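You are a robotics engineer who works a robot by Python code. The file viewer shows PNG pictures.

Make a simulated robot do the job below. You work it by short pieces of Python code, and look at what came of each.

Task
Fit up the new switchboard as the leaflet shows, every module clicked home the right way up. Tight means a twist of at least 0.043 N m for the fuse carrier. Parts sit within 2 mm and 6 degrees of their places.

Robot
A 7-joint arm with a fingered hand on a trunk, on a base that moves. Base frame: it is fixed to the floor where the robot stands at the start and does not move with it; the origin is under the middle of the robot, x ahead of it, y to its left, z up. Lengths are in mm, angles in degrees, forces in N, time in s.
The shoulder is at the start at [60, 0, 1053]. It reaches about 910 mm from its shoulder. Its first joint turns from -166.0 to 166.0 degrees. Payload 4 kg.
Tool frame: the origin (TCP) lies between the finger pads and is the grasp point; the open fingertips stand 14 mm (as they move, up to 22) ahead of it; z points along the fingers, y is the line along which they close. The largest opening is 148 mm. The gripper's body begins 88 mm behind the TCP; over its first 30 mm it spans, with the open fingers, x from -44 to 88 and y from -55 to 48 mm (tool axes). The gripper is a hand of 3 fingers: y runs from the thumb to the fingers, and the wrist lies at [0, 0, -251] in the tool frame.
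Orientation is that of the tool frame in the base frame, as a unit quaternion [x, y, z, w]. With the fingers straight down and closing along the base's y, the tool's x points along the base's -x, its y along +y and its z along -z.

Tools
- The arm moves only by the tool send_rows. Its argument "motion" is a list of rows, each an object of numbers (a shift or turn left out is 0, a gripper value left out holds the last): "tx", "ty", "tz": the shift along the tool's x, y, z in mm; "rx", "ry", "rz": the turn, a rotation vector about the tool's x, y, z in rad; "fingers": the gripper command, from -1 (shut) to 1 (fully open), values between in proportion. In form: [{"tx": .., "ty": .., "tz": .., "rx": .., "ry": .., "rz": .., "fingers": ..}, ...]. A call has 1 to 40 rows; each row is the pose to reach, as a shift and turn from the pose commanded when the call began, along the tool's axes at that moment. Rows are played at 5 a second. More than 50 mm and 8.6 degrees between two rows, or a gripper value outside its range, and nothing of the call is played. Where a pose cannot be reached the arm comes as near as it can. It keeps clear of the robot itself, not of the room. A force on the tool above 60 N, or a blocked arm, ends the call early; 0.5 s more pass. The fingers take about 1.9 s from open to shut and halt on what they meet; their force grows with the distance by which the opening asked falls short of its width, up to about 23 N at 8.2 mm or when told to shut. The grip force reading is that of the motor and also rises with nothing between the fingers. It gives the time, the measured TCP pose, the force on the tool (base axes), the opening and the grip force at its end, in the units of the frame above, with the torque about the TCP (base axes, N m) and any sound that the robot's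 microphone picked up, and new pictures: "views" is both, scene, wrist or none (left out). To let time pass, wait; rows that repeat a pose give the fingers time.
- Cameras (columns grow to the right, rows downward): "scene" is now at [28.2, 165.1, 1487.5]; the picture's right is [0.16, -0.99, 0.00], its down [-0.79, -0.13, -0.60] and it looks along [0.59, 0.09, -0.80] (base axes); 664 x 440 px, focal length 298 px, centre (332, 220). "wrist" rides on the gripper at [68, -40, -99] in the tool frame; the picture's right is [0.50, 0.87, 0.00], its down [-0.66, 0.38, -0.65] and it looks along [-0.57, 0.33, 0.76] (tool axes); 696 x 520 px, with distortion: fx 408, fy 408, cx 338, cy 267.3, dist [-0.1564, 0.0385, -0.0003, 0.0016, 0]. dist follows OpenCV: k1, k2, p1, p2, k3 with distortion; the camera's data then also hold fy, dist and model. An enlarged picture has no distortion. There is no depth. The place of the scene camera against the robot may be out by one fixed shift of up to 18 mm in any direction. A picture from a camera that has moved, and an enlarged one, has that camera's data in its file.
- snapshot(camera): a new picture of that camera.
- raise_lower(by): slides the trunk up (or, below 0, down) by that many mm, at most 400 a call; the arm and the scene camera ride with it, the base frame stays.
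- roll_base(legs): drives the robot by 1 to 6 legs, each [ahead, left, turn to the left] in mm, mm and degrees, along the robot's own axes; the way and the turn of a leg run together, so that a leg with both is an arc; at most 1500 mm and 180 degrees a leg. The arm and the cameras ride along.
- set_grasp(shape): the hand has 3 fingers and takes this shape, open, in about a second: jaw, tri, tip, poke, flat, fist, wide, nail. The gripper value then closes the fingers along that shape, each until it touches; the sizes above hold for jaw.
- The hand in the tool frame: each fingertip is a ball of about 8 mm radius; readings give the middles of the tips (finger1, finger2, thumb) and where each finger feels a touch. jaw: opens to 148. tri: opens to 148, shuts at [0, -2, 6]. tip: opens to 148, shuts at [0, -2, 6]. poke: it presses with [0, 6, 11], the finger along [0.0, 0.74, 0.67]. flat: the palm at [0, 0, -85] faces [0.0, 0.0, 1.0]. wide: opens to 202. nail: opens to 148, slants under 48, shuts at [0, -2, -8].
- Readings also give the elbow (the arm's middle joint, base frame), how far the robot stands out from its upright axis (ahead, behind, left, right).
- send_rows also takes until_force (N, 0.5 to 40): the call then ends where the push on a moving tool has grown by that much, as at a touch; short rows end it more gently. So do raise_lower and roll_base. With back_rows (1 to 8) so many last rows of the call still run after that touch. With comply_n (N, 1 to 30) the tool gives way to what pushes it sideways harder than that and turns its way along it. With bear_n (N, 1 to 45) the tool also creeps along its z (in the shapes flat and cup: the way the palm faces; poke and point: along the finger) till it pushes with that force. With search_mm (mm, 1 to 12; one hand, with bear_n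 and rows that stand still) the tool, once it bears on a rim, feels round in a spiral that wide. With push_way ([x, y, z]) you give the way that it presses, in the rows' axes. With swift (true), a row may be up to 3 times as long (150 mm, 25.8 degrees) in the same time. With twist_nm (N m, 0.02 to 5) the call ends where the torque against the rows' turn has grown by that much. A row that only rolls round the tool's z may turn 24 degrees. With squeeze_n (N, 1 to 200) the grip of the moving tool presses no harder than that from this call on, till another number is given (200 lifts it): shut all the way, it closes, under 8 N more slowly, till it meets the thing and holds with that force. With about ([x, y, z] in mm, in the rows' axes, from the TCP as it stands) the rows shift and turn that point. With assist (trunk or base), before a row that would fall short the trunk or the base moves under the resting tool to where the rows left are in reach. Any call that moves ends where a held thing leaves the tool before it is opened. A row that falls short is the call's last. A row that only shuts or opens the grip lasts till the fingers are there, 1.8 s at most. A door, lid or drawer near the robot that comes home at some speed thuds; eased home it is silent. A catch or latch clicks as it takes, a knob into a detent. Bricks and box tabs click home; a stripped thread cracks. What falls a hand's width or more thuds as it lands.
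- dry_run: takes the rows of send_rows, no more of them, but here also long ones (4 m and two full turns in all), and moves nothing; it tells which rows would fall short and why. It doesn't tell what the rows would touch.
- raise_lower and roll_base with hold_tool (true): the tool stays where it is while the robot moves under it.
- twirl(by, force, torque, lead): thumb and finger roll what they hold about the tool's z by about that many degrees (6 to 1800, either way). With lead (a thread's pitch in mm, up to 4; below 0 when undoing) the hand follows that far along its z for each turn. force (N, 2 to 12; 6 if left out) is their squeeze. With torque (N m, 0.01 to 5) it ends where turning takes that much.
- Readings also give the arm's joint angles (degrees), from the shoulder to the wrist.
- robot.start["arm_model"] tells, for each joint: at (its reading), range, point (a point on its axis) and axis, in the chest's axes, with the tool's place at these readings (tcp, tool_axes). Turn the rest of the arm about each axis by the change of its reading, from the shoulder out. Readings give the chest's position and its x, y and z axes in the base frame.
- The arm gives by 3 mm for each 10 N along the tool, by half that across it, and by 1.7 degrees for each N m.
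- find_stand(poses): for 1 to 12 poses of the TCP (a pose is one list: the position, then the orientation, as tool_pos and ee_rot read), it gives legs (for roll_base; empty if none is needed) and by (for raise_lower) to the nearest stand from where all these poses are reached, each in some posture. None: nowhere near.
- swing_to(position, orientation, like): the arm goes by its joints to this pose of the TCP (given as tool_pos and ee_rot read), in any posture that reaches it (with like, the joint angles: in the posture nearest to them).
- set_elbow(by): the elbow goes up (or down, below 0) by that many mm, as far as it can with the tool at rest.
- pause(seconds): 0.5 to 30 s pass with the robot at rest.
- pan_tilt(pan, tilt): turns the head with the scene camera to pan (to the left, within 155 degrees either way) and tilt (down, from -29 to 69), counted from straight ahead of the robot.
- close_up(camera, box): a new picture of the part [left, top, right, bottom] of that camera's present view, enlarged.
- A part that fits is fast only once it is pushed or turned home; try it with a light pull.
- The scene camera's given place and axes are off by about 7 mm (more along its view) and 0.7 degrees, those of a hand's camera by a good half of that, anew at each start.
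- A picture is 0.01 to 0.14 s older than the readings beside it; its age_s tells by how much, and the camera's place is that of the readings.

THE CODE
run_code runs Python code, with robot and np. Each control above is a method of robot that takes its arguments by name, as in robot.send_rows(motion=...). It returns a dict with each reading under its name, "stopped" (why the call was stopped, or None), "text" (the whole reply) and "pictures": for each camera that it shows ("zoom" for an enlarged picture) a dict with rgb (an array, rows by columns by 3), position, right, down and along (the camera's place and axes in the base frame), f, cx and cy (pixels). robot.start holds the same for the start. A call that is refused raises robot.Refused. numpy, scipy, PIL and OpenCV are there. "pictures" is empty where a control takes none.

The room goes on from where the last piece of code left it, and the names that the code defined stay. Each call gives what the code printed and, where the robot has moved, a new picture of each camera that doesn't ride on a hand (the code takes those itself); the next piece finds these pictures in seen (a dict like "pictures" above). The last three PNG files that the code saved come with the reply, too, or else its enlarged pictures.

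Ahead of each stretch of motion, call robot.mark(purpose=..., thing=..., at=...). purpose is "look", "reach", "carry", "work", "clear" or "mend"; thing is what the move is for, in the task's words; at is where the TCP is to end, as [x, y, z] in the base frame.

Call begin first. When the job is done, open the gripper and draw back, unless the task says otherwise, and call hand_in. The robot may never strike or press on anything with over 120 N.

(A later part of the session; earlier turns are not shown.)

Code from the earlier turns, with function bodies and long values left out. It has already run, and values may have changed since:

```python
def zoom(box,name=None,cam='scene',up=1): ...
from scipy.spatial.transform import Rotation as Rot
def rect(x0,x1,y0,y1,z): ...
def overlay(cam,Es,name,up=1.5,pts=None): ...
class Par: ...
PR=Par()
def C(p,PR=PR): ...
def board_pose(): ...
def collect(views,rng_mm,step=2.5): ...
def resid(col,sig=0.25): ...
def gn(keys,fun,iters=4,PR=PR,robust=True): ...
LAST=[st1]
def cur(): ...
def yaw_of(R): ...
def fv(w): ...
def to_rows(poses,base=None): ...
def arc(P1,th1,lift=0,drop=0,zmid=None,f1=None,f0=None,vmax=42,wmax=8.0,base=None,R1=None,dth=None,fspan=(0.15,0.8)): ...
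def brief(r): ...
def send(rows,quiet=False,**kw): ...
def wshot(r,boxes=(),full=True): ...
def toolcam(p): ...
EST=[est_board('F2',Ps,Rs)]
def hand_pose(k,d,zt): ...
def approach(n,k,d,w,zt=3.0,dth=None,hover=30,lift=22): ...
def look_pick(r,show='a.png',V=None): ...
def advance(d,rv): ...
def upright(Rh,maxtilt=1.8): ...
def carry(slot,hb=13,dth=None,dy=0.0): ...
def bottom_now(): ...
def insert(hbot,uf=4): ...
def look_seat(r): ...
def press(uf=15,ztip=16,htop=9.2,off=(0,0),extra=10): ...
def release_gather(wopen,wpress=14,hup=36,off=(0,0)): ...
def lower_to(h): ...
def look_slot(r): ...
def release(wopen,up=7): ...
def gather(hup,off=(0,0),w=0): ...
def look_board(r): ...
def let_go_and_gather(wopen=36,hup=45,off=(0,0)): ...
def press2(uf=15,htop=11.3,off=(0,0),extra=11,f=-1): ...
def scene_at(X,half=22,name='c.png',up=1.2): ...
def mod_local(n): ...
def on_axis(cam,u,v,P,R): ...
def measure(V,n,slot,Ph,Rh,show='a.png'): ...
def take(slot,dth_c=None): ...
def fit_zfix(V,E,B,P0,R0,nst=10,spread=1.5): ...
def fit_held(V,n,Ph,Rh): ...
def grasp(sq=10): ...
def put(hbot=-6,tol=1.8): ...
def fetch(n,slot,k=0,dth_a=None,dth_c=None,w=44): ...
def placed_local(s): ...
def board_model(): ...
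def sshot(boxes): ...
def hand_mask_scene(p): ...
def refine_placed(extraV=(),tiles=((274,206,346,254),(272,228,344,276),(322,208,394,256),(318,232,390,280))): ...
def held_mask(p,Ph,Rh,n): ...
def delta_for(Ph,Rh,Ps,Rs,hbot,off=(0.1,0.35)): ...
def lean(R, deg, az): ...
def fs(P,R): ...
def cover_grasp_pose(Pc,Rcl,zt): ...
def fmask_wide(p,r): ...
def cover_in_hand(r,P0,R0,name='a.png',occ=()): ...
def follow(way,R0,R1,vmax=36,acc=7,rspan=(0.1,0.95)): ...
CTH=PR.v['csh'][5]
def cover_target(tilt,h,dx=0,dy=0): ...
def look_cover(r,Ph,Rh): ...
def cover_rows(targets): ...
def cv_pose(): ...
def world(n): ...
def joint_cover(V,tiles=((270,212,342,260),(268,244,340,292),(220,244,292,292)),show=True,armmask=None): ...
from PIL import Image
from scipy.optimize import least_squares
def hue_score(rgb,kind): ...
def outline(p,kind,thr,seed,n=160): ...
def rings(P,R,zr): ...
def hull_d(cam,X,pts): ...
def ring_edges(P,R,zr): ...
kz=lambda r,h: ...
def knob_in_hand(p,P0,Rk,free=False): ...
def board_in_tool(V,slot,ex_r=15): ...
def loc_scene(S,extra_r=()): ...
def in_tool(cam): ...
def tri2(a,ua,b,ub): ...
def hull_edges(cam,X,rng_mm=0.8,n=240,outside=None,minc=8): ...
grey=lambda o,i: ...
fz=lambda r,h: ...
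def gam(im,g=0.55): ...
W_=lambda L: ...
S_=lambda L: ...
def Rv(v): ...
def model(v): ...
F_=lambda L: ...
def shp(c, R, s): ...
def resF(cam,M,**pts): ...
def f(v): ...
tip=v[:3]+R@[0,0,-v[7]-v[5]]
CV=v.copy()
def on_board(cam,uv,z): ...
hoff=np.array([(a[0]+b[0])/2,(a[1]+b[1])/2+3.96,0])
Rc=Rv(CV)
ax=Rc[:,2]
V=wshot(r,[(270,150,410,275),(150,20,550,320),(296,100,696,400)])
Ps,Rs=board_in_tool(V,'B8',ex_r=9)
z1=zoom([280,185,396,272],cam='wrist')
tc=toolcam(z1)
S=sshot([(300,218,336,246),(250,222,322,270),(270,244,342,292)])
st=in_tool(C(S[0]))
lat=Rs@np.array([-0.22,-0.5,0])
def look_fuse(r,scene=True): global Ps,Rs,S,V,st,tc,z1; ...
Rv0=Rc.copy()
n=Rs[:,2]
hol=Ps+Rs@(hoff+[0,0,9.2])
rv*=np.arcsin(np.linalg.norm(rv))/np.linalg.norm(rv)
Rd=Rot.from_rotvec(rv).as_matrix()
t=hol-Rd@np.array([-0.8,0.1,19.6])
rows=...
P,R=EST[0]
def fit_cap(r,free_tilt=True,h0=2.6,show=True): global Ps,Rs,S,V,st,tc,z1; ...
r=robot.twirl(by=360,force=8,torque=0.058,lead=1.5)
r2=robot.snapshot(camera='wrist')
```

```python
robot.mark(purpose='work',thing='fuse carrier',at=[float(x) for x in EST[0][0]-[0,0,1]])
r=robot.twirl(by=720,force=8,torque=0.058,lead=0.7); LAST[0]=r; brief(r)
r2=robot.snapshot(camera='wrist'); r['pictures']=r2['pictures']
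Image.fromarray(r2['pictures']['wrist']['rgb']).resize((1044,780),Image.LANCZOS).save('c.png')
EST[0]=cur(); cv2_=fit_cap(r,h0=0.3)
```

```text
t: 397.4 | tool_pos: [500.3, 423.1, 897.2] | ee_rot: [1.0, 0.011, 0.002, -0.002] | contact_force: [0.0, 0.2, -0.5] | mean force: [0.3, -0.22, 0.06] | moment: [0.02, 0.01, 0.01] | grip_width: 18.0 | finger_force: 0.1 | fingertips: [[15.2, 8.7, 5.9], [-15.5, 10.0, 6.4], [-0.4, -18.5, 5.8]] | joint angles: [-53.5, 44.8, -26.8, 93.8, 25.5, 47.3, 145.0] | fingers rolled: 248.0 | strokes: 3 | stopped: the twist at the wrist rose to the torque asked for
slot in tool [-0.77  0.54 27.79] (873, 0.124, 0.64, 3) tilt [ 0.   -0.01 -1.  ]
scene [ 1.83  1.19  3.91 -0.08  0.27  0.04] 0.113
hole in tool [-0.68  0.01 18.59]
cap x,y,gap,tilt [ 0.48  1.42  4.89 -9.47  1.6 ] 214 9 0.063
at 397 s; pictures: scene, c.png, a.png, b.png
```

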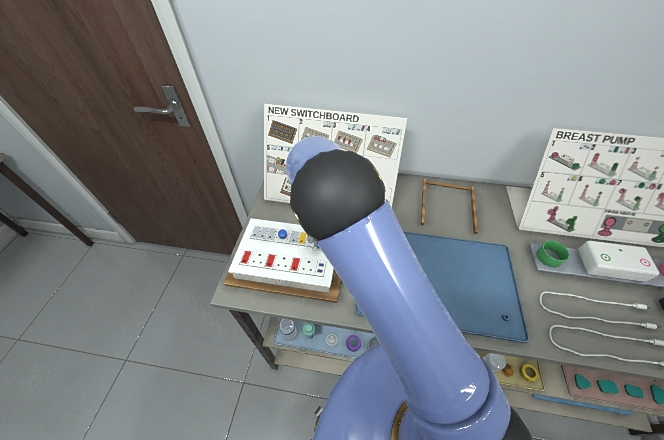

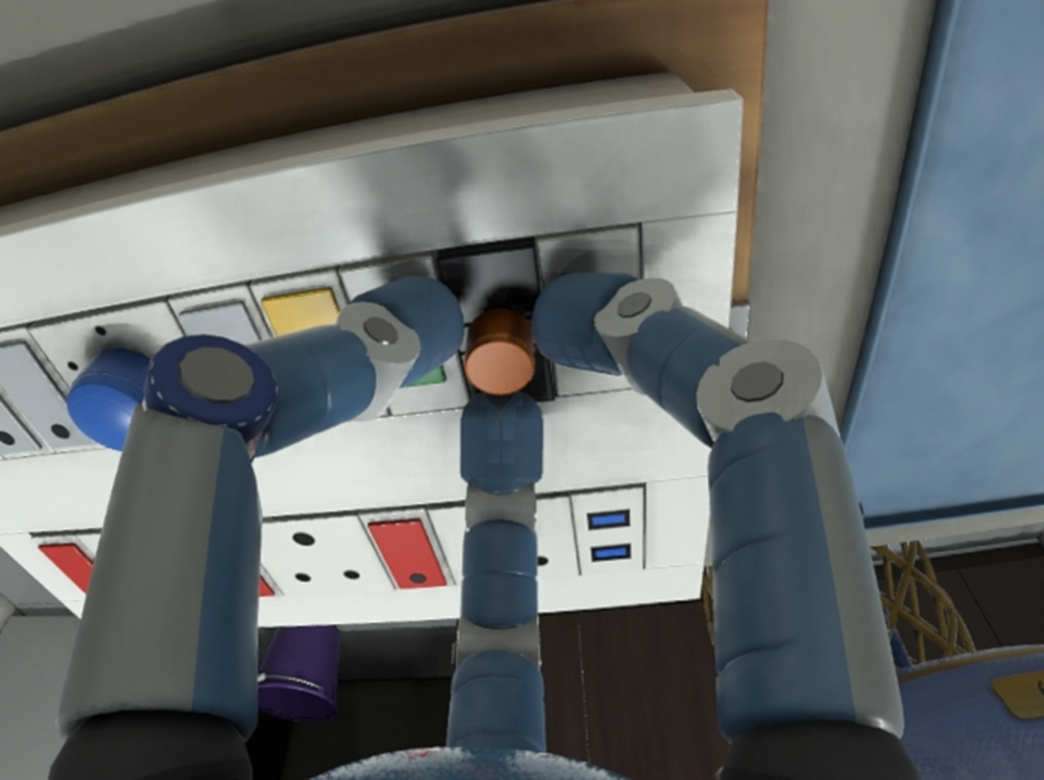

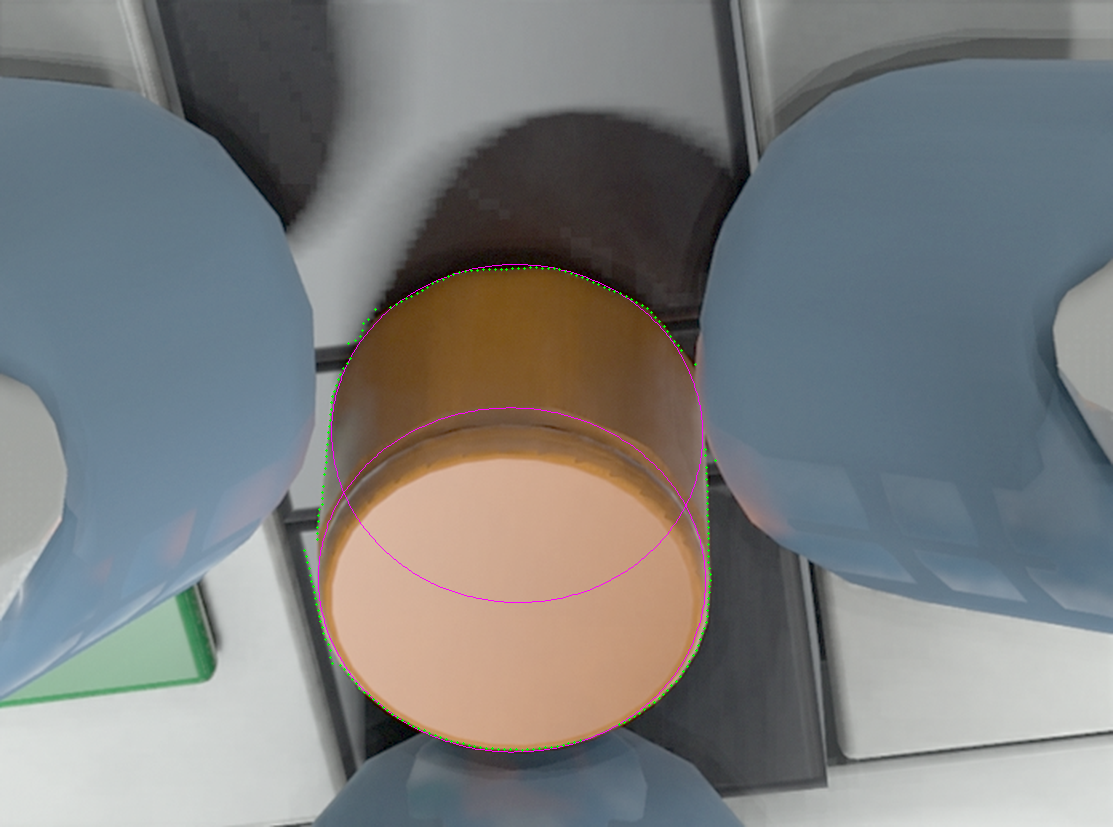

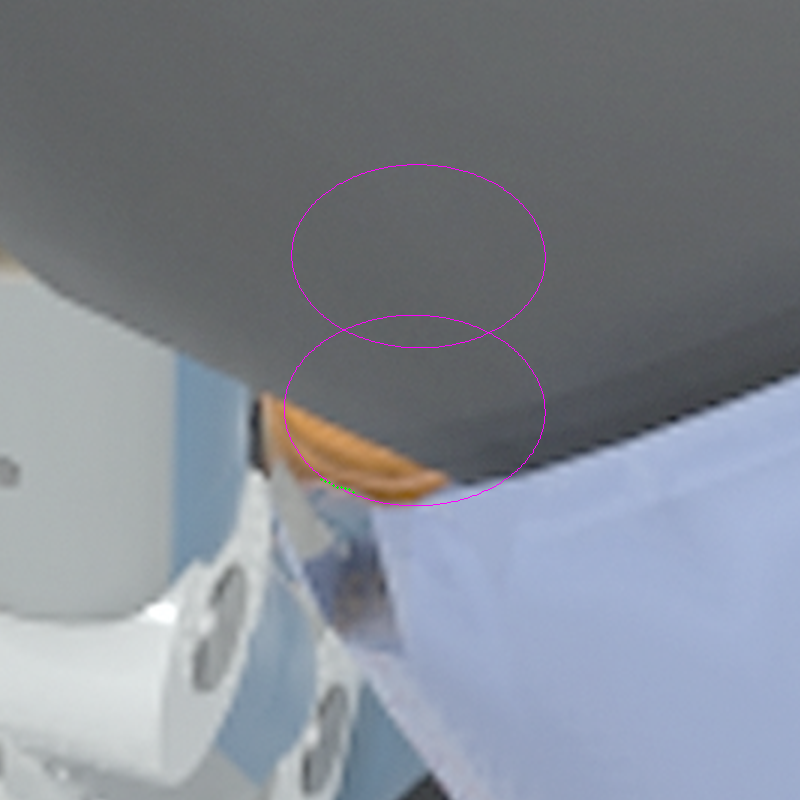

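```python
base=Ps+Rs@(hoff+[0,0,9.2]); prof=[(0,7.6),(10.2,7.6),(12.65,7.65),(13.15,7.4)]
Wp=lambda L:(np.array(L,float)+.5)/1.6-.5
s_=[on_board(tc,u,9.2) for u in Wp([(330,356),(690,322),(300,517),(712,482)])]; print(np.round(s_,2)); yc=np.mean([x[1] for x in s_])
Xc=lambda v:rings(Ps+Rs@np.array([v[0],yc,9.2+v[1]]),Rs,prof)
v=np.array([0,0.]); og=lambda o,i:((i[:,0]-i[:,2])>10)
for rng in(.8,.5):
    a=hull_edges(tc,Xc(v),rng,outside=og,minc=4); v=least_squares(lambda v:hull_d(tc,Xc(v),a),v,loss='soft_l1',f_scale=.1).x
print('x, gap',v)
print(robot.dry_run(motion=[dict(rz=np.radians(a)) for a in (5,10,15,20,25,30)])['text'])
print([j for j in robot.start['arm_model']['joints']][-1] if 'joints' in robot.start['arm_model'] else robot.start['arm_model'])
Image.fromarray(gam(z1['rgb'])).resize((1392,1040),Image.BICUBIC).save('a.png'); Z_BEFORE=z1; PB=(Ps.copy(),Rs.copy())
```

```text
[[ -7.65   3.8    9.2 ]
 [  7.66   3.17   9.2 ]
 [-10.63  -4.26   9.2 ]
 [  7.53  -5.13   9.2 ]]
x, gap [-0.08  0.14]
every row is in reach
fingertips at the last pose, as now bent (base frame): [[510.0, 409.0, 891.0], [483.0, 423.0, 891.0], [510.0, 440.0, 891.0]]
{'at': [20.13, -9.66, -10.86, 119.5, -1.94, 70.0, -120.18], 'range': [[-164.0, 164.0], [-84.0, 118.0], [-147.0, 147.0], [2.0, 147.0], [-164.0, 164.0], [-115.0, 115.0], [-172.0, 172.0]], 'point': [[60.0, 0.0, -161.7], [60.0, 0.0, 0.2], [44.1, 5.8, 99.7], [37.8, 0.8, 338.0], [132.0, -55.5, 336.9], [310.6, -159.4, 261.8], [310.6, -159.4, 191.8]], 'axis': [[0.0, 0.0, -1.0], [0.3442, 0.9389, 0.0], [-0.1576, 0.0577, 0.9858], [0.5125, 0.8581, 0.0317], [0.8123, -0.4725, -0.3419], [0.5028, 0.8644, -0.0001], [0.0, -0.0001, -1.0]], 'slides': [False, False, False, False, False, False, False], 'tcp': [310.7, -159.4, 11.1], 'tool_axes': [[-1.0, 0.0001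, 0.0], [0.0001, 1.0, -0.0001], [0.0, -0.0001, -1.0]]}
at 397 s; pictures: scene, a.png
```

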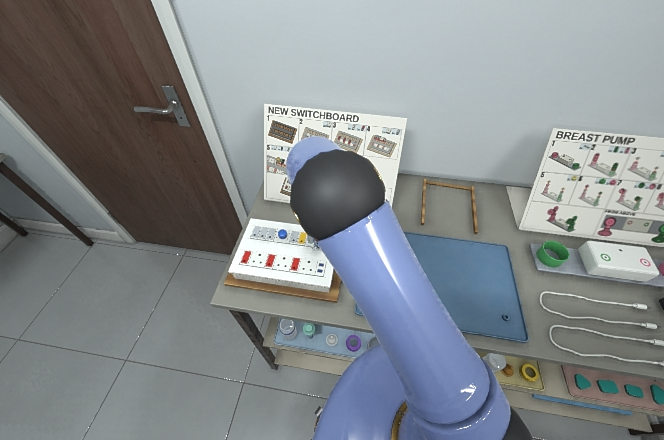

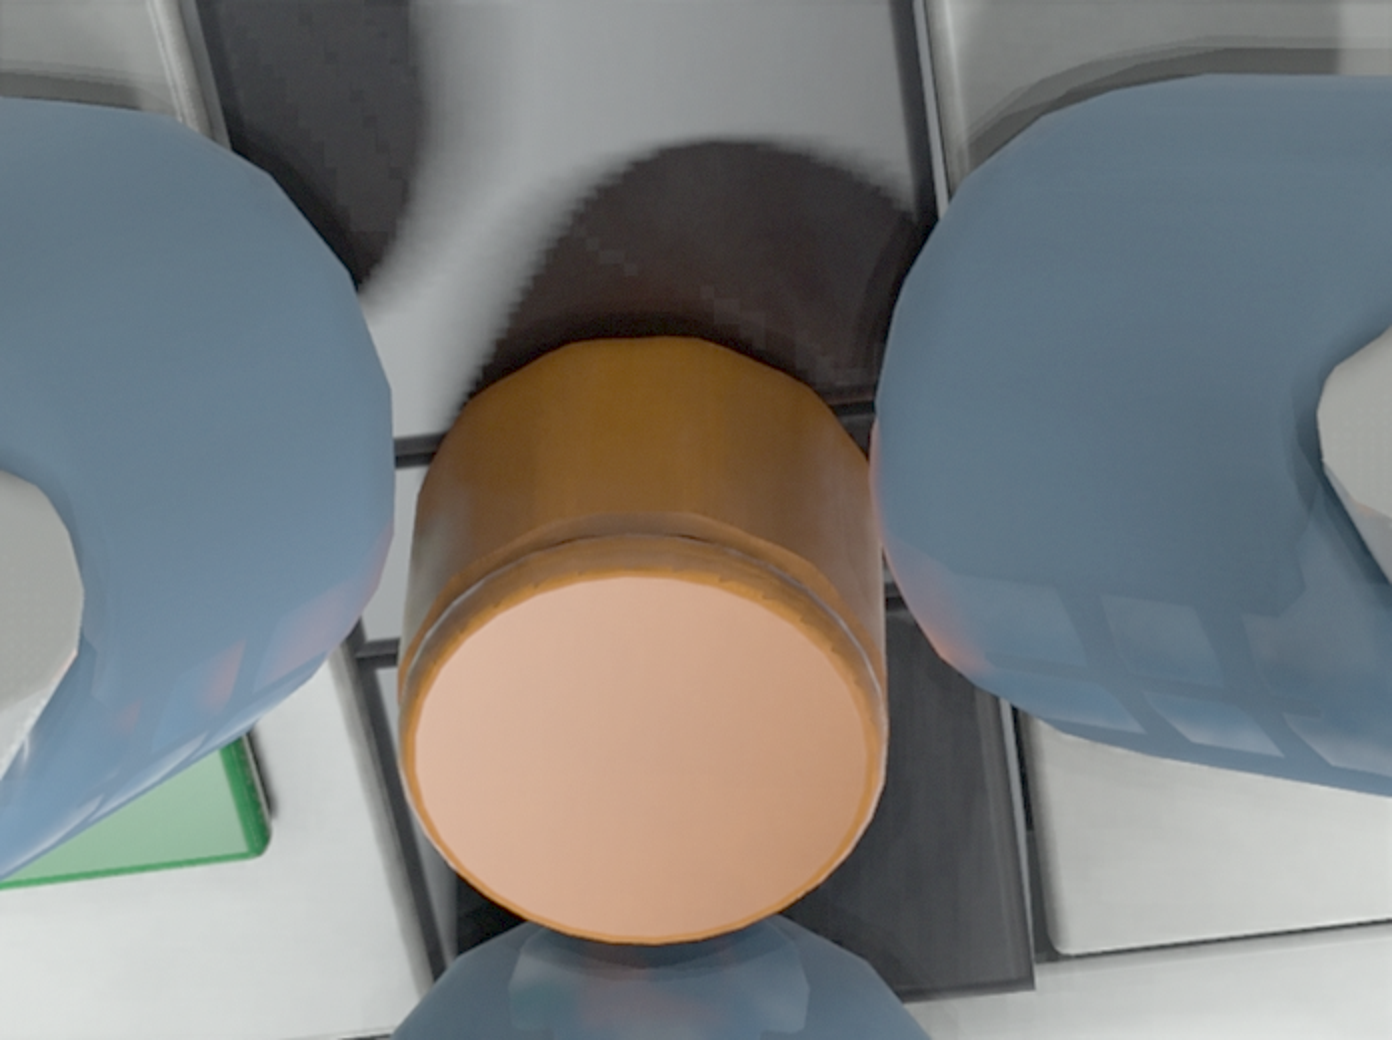

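```python
robot.mark(purpose='work',thing='fuse carrier',at=[float(x) for x in EST[0][0]])
r=send([dict(fingers=-1)],squeeze_n=10)
r=send([dict(rz=float(np.radians(a))) for a in np.arange(2,27,2)],twist_nm=0.055,views='wrist')
print('yaw',yaw_of(cur()[1]))
z1=zoom([280,175,396,272],cam='wrist'); Image.fromarray(gam(z1['rgb'])).resize((1392,1040),Image.BICUBIC).save('a.png')
```

```text
t: 398.6 | tool_pos: [500.2, 423.2, 896.8] | ee_rot: [1.0, 0.011, 0.002, -0.002] | contact_force: [-0.4, 1.1, -0.2] | mean force: [-0.2, -0.07, 0.1] | moment: [-0.01, -0.02, 0.02] | grip_width: 9.7 | finger_force: 9.5 | fingertips: [[12.1, 5.7, 6.1], [-11.9, 7.5, 5.8], [0.4, -13.6, 6.1]] | touch: [[7.2, 5.3, 5.0], [-6.2, 3.8, 6.1], [-0.1, -7.3, 5.4]] | joint angles: [-53.5, 44.8, -26.8, 93.7, 25.5, 47.3, 145.0] | joints allow a turn about the tool's z of: [50.0, -360.0]
t: 401.6 | tool_pos: [500.7, 424.4, 895.6] | ee_rot: [0.994, -0.107, 0.001, -0.001] | contact_force: [0.4, -0.7, -0.5] | moment: [0.01, -0.06, 0.07] | grip_width: 11.5 | finger_force: 10.3 | fingertips: [[11.1, 6.8, 6.3], [-11.7, 8.4, 5.0], [0.0, -12.7, 4.5]] | touch: [[7.3, 2.5, 5.5], [-6.5, 5.2, 4.7], [-0.4, -7.1, 5.8]] | joint angles: [-55.6, 45.8, -30.0, 93.6, 28.4, 48.2, 156.7] | joints allow a turn about the tool's z of: [40.0, -360.0] | stopped in row 8: the torque grew by the amount asked; the commanded pose is now the measured one
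yaw -102.2878795043117
at 402 s; pictures: scene, a.png
```

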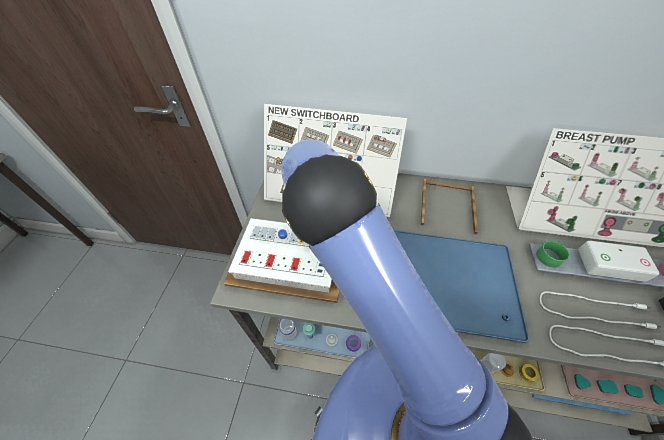

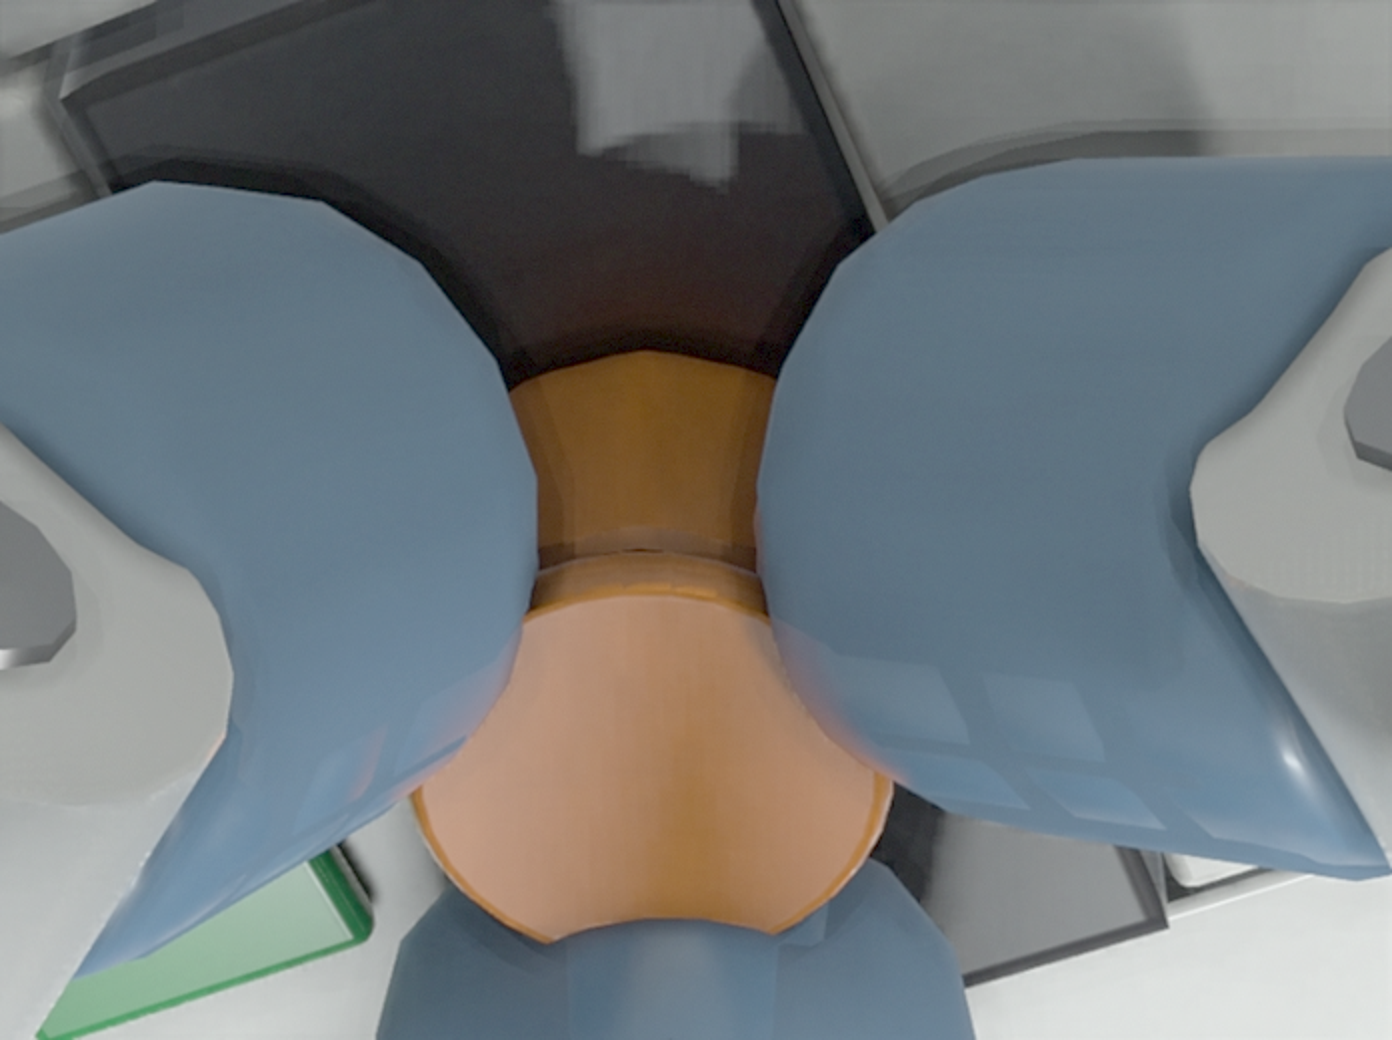

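```python
P,R=cur(); EST[0]=(P,R); th=yaw_of(R); P1=np.array([640.,235.,1000.])
path=arc(P1,None,lift=45,drop=0,zmid=1000,f1=fv(90),f0=fv(28),base=EST[0],dth=70,fspan=(0.05,0.8)); rows=to_rows(path,EST[0]); print(len(rows),robot.dry_run(motion=rows)['text'])
robot.mark(purpose='clear',thing='fuse carrier',at=[float(x) for x in P1])
r=send([dict(fingers=fv(28))]+rows,views='both')
S=sshot([(222,212,352,305),(300,225,336,253),(265,220,301,248)])
for p,nm in zip(S,'abc'): Image.fromarray(p['rgb']).resize((1328,880),Image.LANCZOS).save(nm+'.png')
```

```text
14 every row is in reach
fingertips at the last pose, as now bent (base frame): [[652.0, 241.0, 995.0], [641.0, 221.0, 995.0], [629.0, 242.0, 996.0]]
t: 405.9 | tool_pos: [639.3, 234.3, 1000.1] | ee_rot: [0.876, 0.483, 0.001, -0.001] | contact_force: [-0.4, -0.1, 0.5] | moment: [-0.01, -0.01, 0.01] | grip_width: 89.1 | finger_force: 0.0 | fingertips: [[46.5, 26.1, 5.2], [-45.5, 25.6, 6.5], [0.3, -53.0, 5.1]] | joint angles: [-28.6, 18.5, -24.8, 114.2, 10.4, 49.2, 70.8] | joints allow a turn about the tool's z of: [150.0, -260.0]
at 406 s; pictures: scene, a.png, b.png, c.png
```

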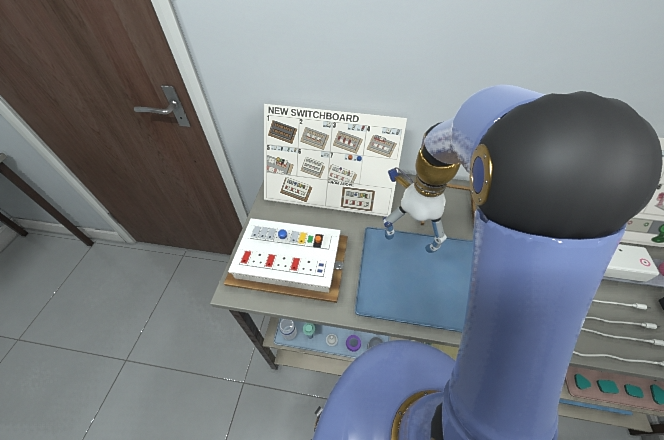

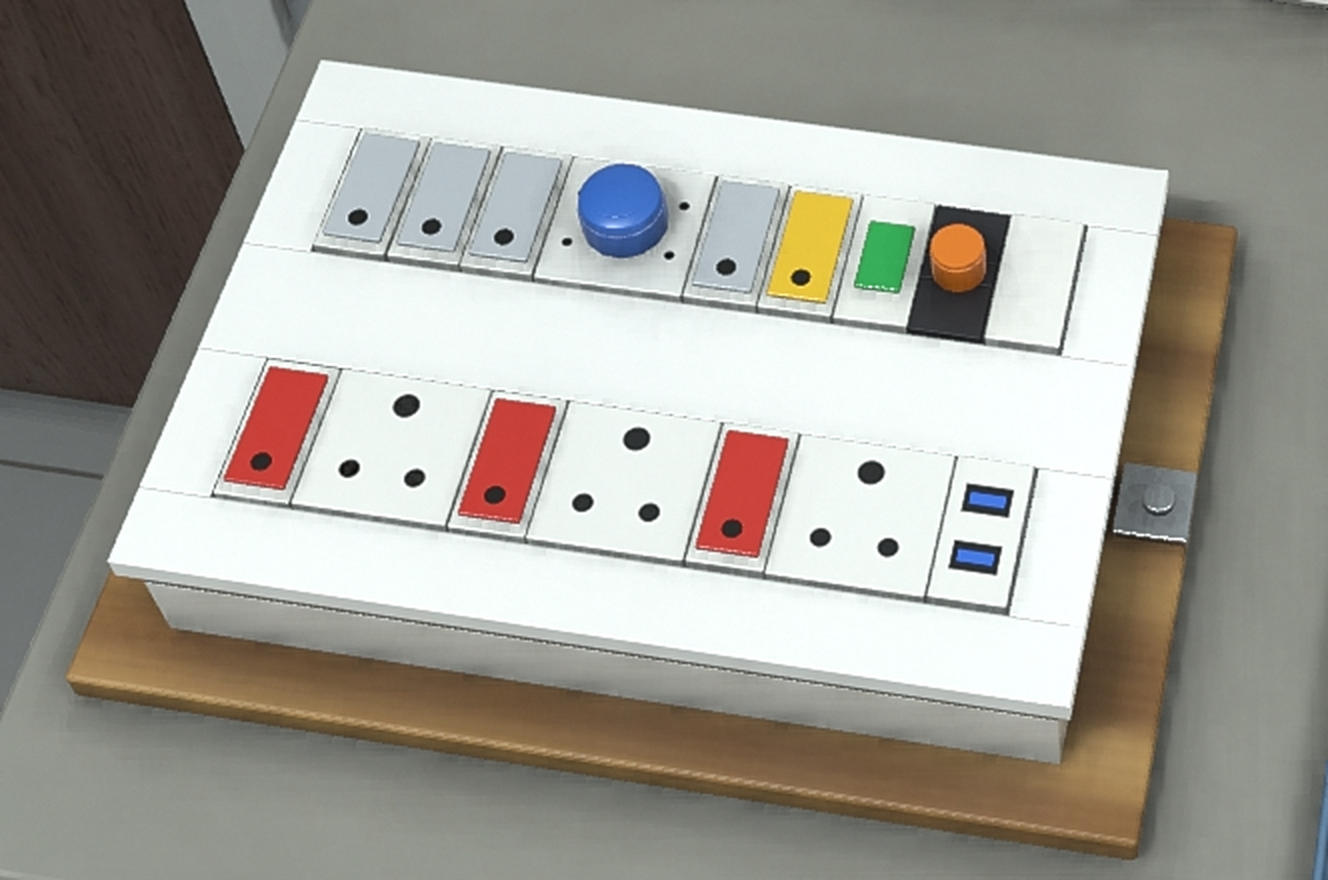

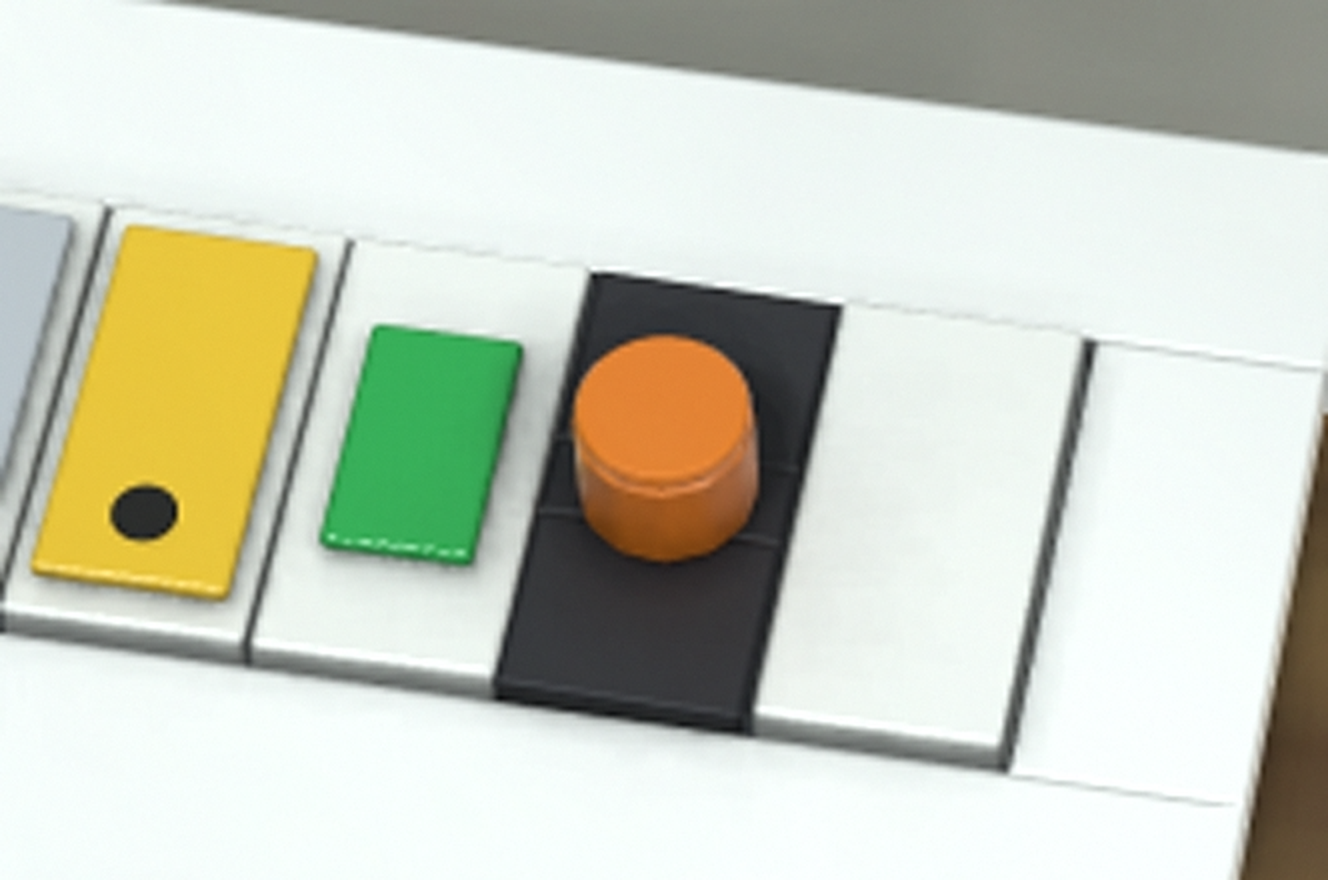

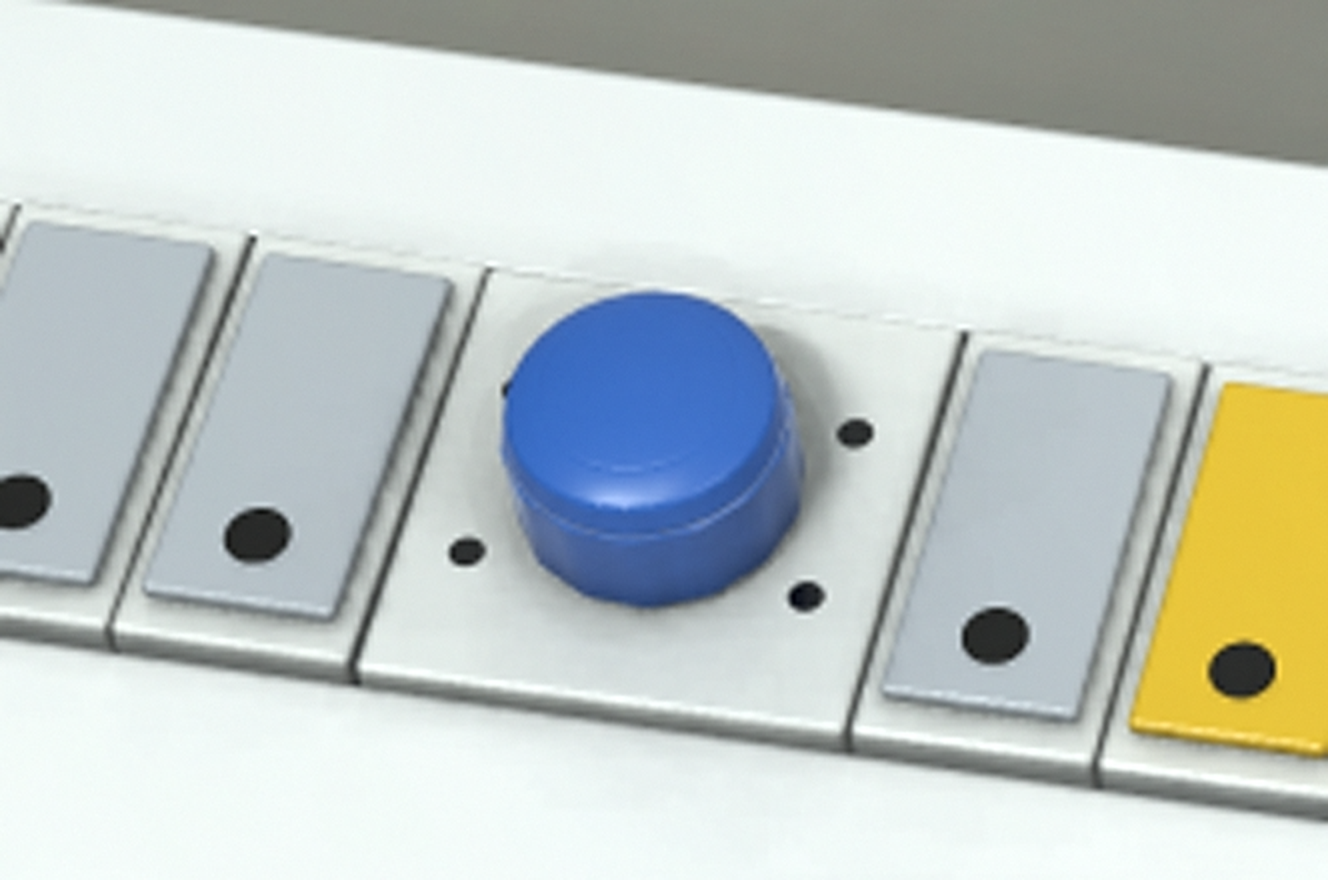

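```python
S2=sshot([(300,225,336,253),(265,220,301,248),(222,215,294,263),(280,222,352,270),(220,244,292,292),(270,246,342,294)]); loc_scene(S2)
Pb,Rb=board_pose(); anyc=lambda o,i:np.ones(len(o),bool)
for nm,p,c,prof in (('carrier',S2[0],np.r_[placed_local('B8')[0][:2]+hoff[:2],9.2],[(0,7.6),(10.2,7.6),(12.65,7.65),(13.15,7.4)]),('knob',S2[1],np.r_[placed_local('B4')[0][:2],9.15],kz(12.7,14.2))):
    cam=C(p); v=np.array([0,.5,0]); Xc=lambda v:rings(Pb+Rb@(c+[v[0],0,v[1]]),Rb,prof)
    for rng in(1.2,.7,.5):
        a=hull_edges(cam,Xc(v),rng,outside=anyc,minc=6); o=least_squares(lambda v:hull_d(cam,Xc(v),a)+v[2],v,loss='soft_l1',f_scale=.1); v=o.x
    print(nm,'x, gap, size bias',v,np.median(abs(o.fun)).round(3))
for p in S2: p['mask']=None
PR.v['cv']=np.array([.5,.4,7.6,0,0,0]); ks='n_'+S2[0]['shot']
for rng in (1.3,.9,.6,.5):
    col=collect([(p,['cv','board']) for p in S2],rng,step=2); gn(['cv'],lambda:resid(col,sig=max(.2,rng/4)),iters=2)
print('cover',PR.v['cv'],'thickness',CTH)
a=zoom([338,184,380,214]); b=zoom([274,174,318,204]); Image.fromarray(np.concatenate([a['rgb'],b['rgb']],0)).resize((996,1320),Image.LANCZOS).save('a.png')
w=LAST[0]['pictures']['wrist']; Image.fromarray(w['rgb']).resize((1044,780),Image.LANCZOS).save('b.png')
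```

```text
scene [2.28 0.21 3.38 0.   0.3  0.07] 0.115
carrier x, gap, size bias [-0.06 -0.08 -0.09] 0.073
knob x, gap, size bias [ 0.08  1.25 -0.22] 0.084
cover [ 0.19 -0.59  8.73 -0.1   0.27  0.11] thickness 7.422061868168365
at 406 s; pictures: a.png, b.png
```

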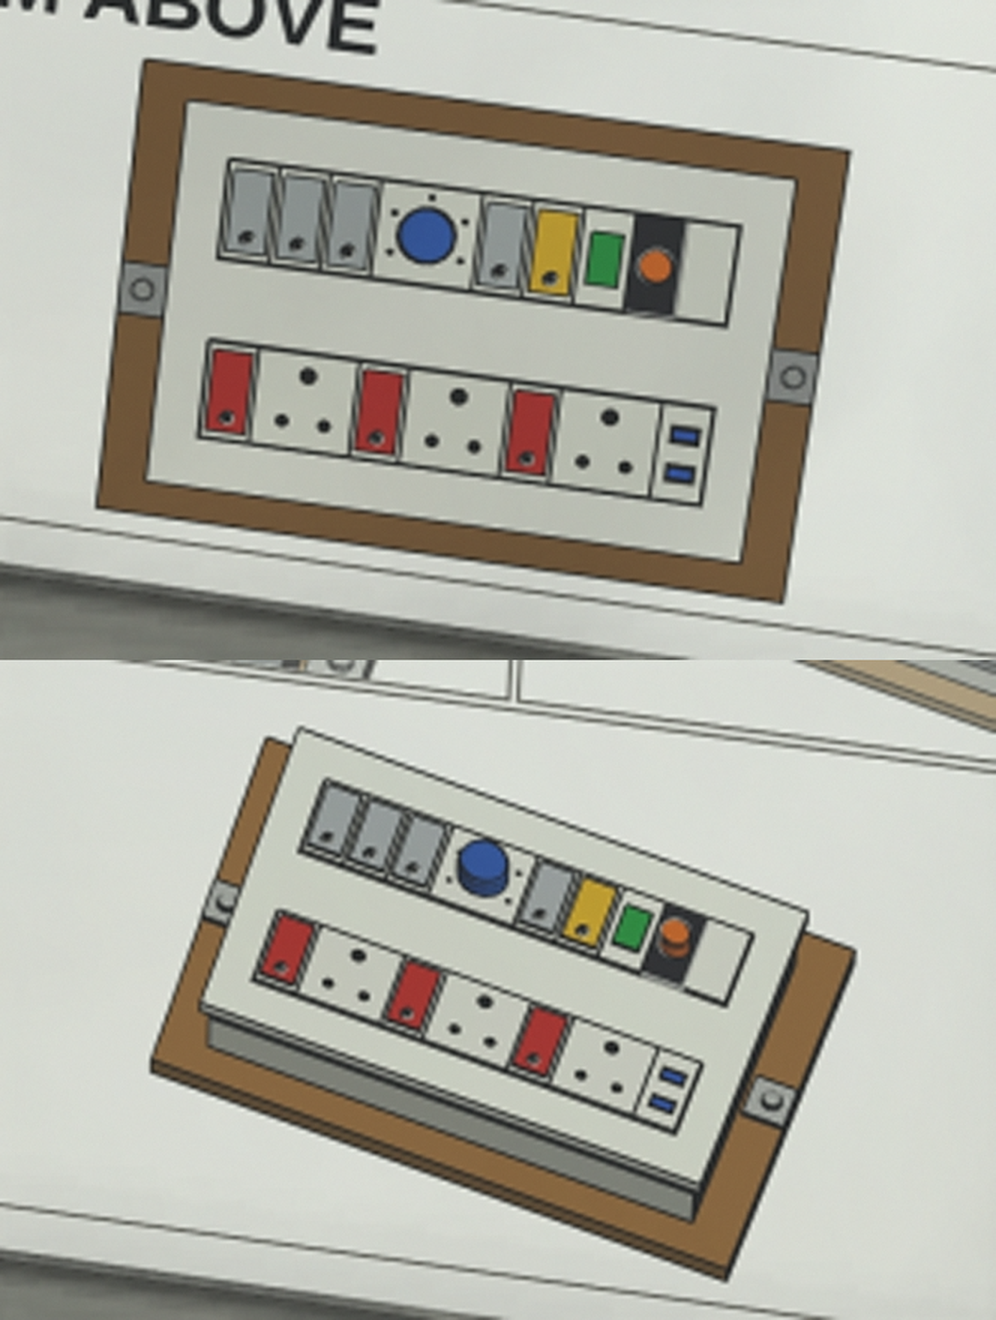

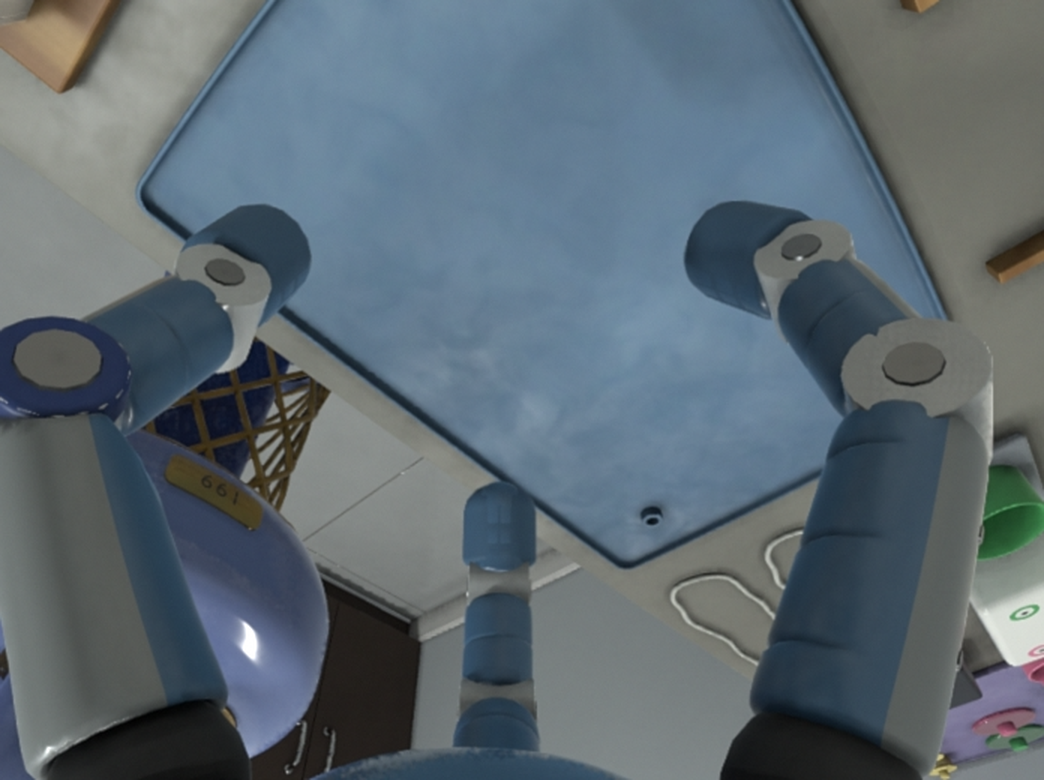

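Request:
hand_in()

```text
Handed in.
```

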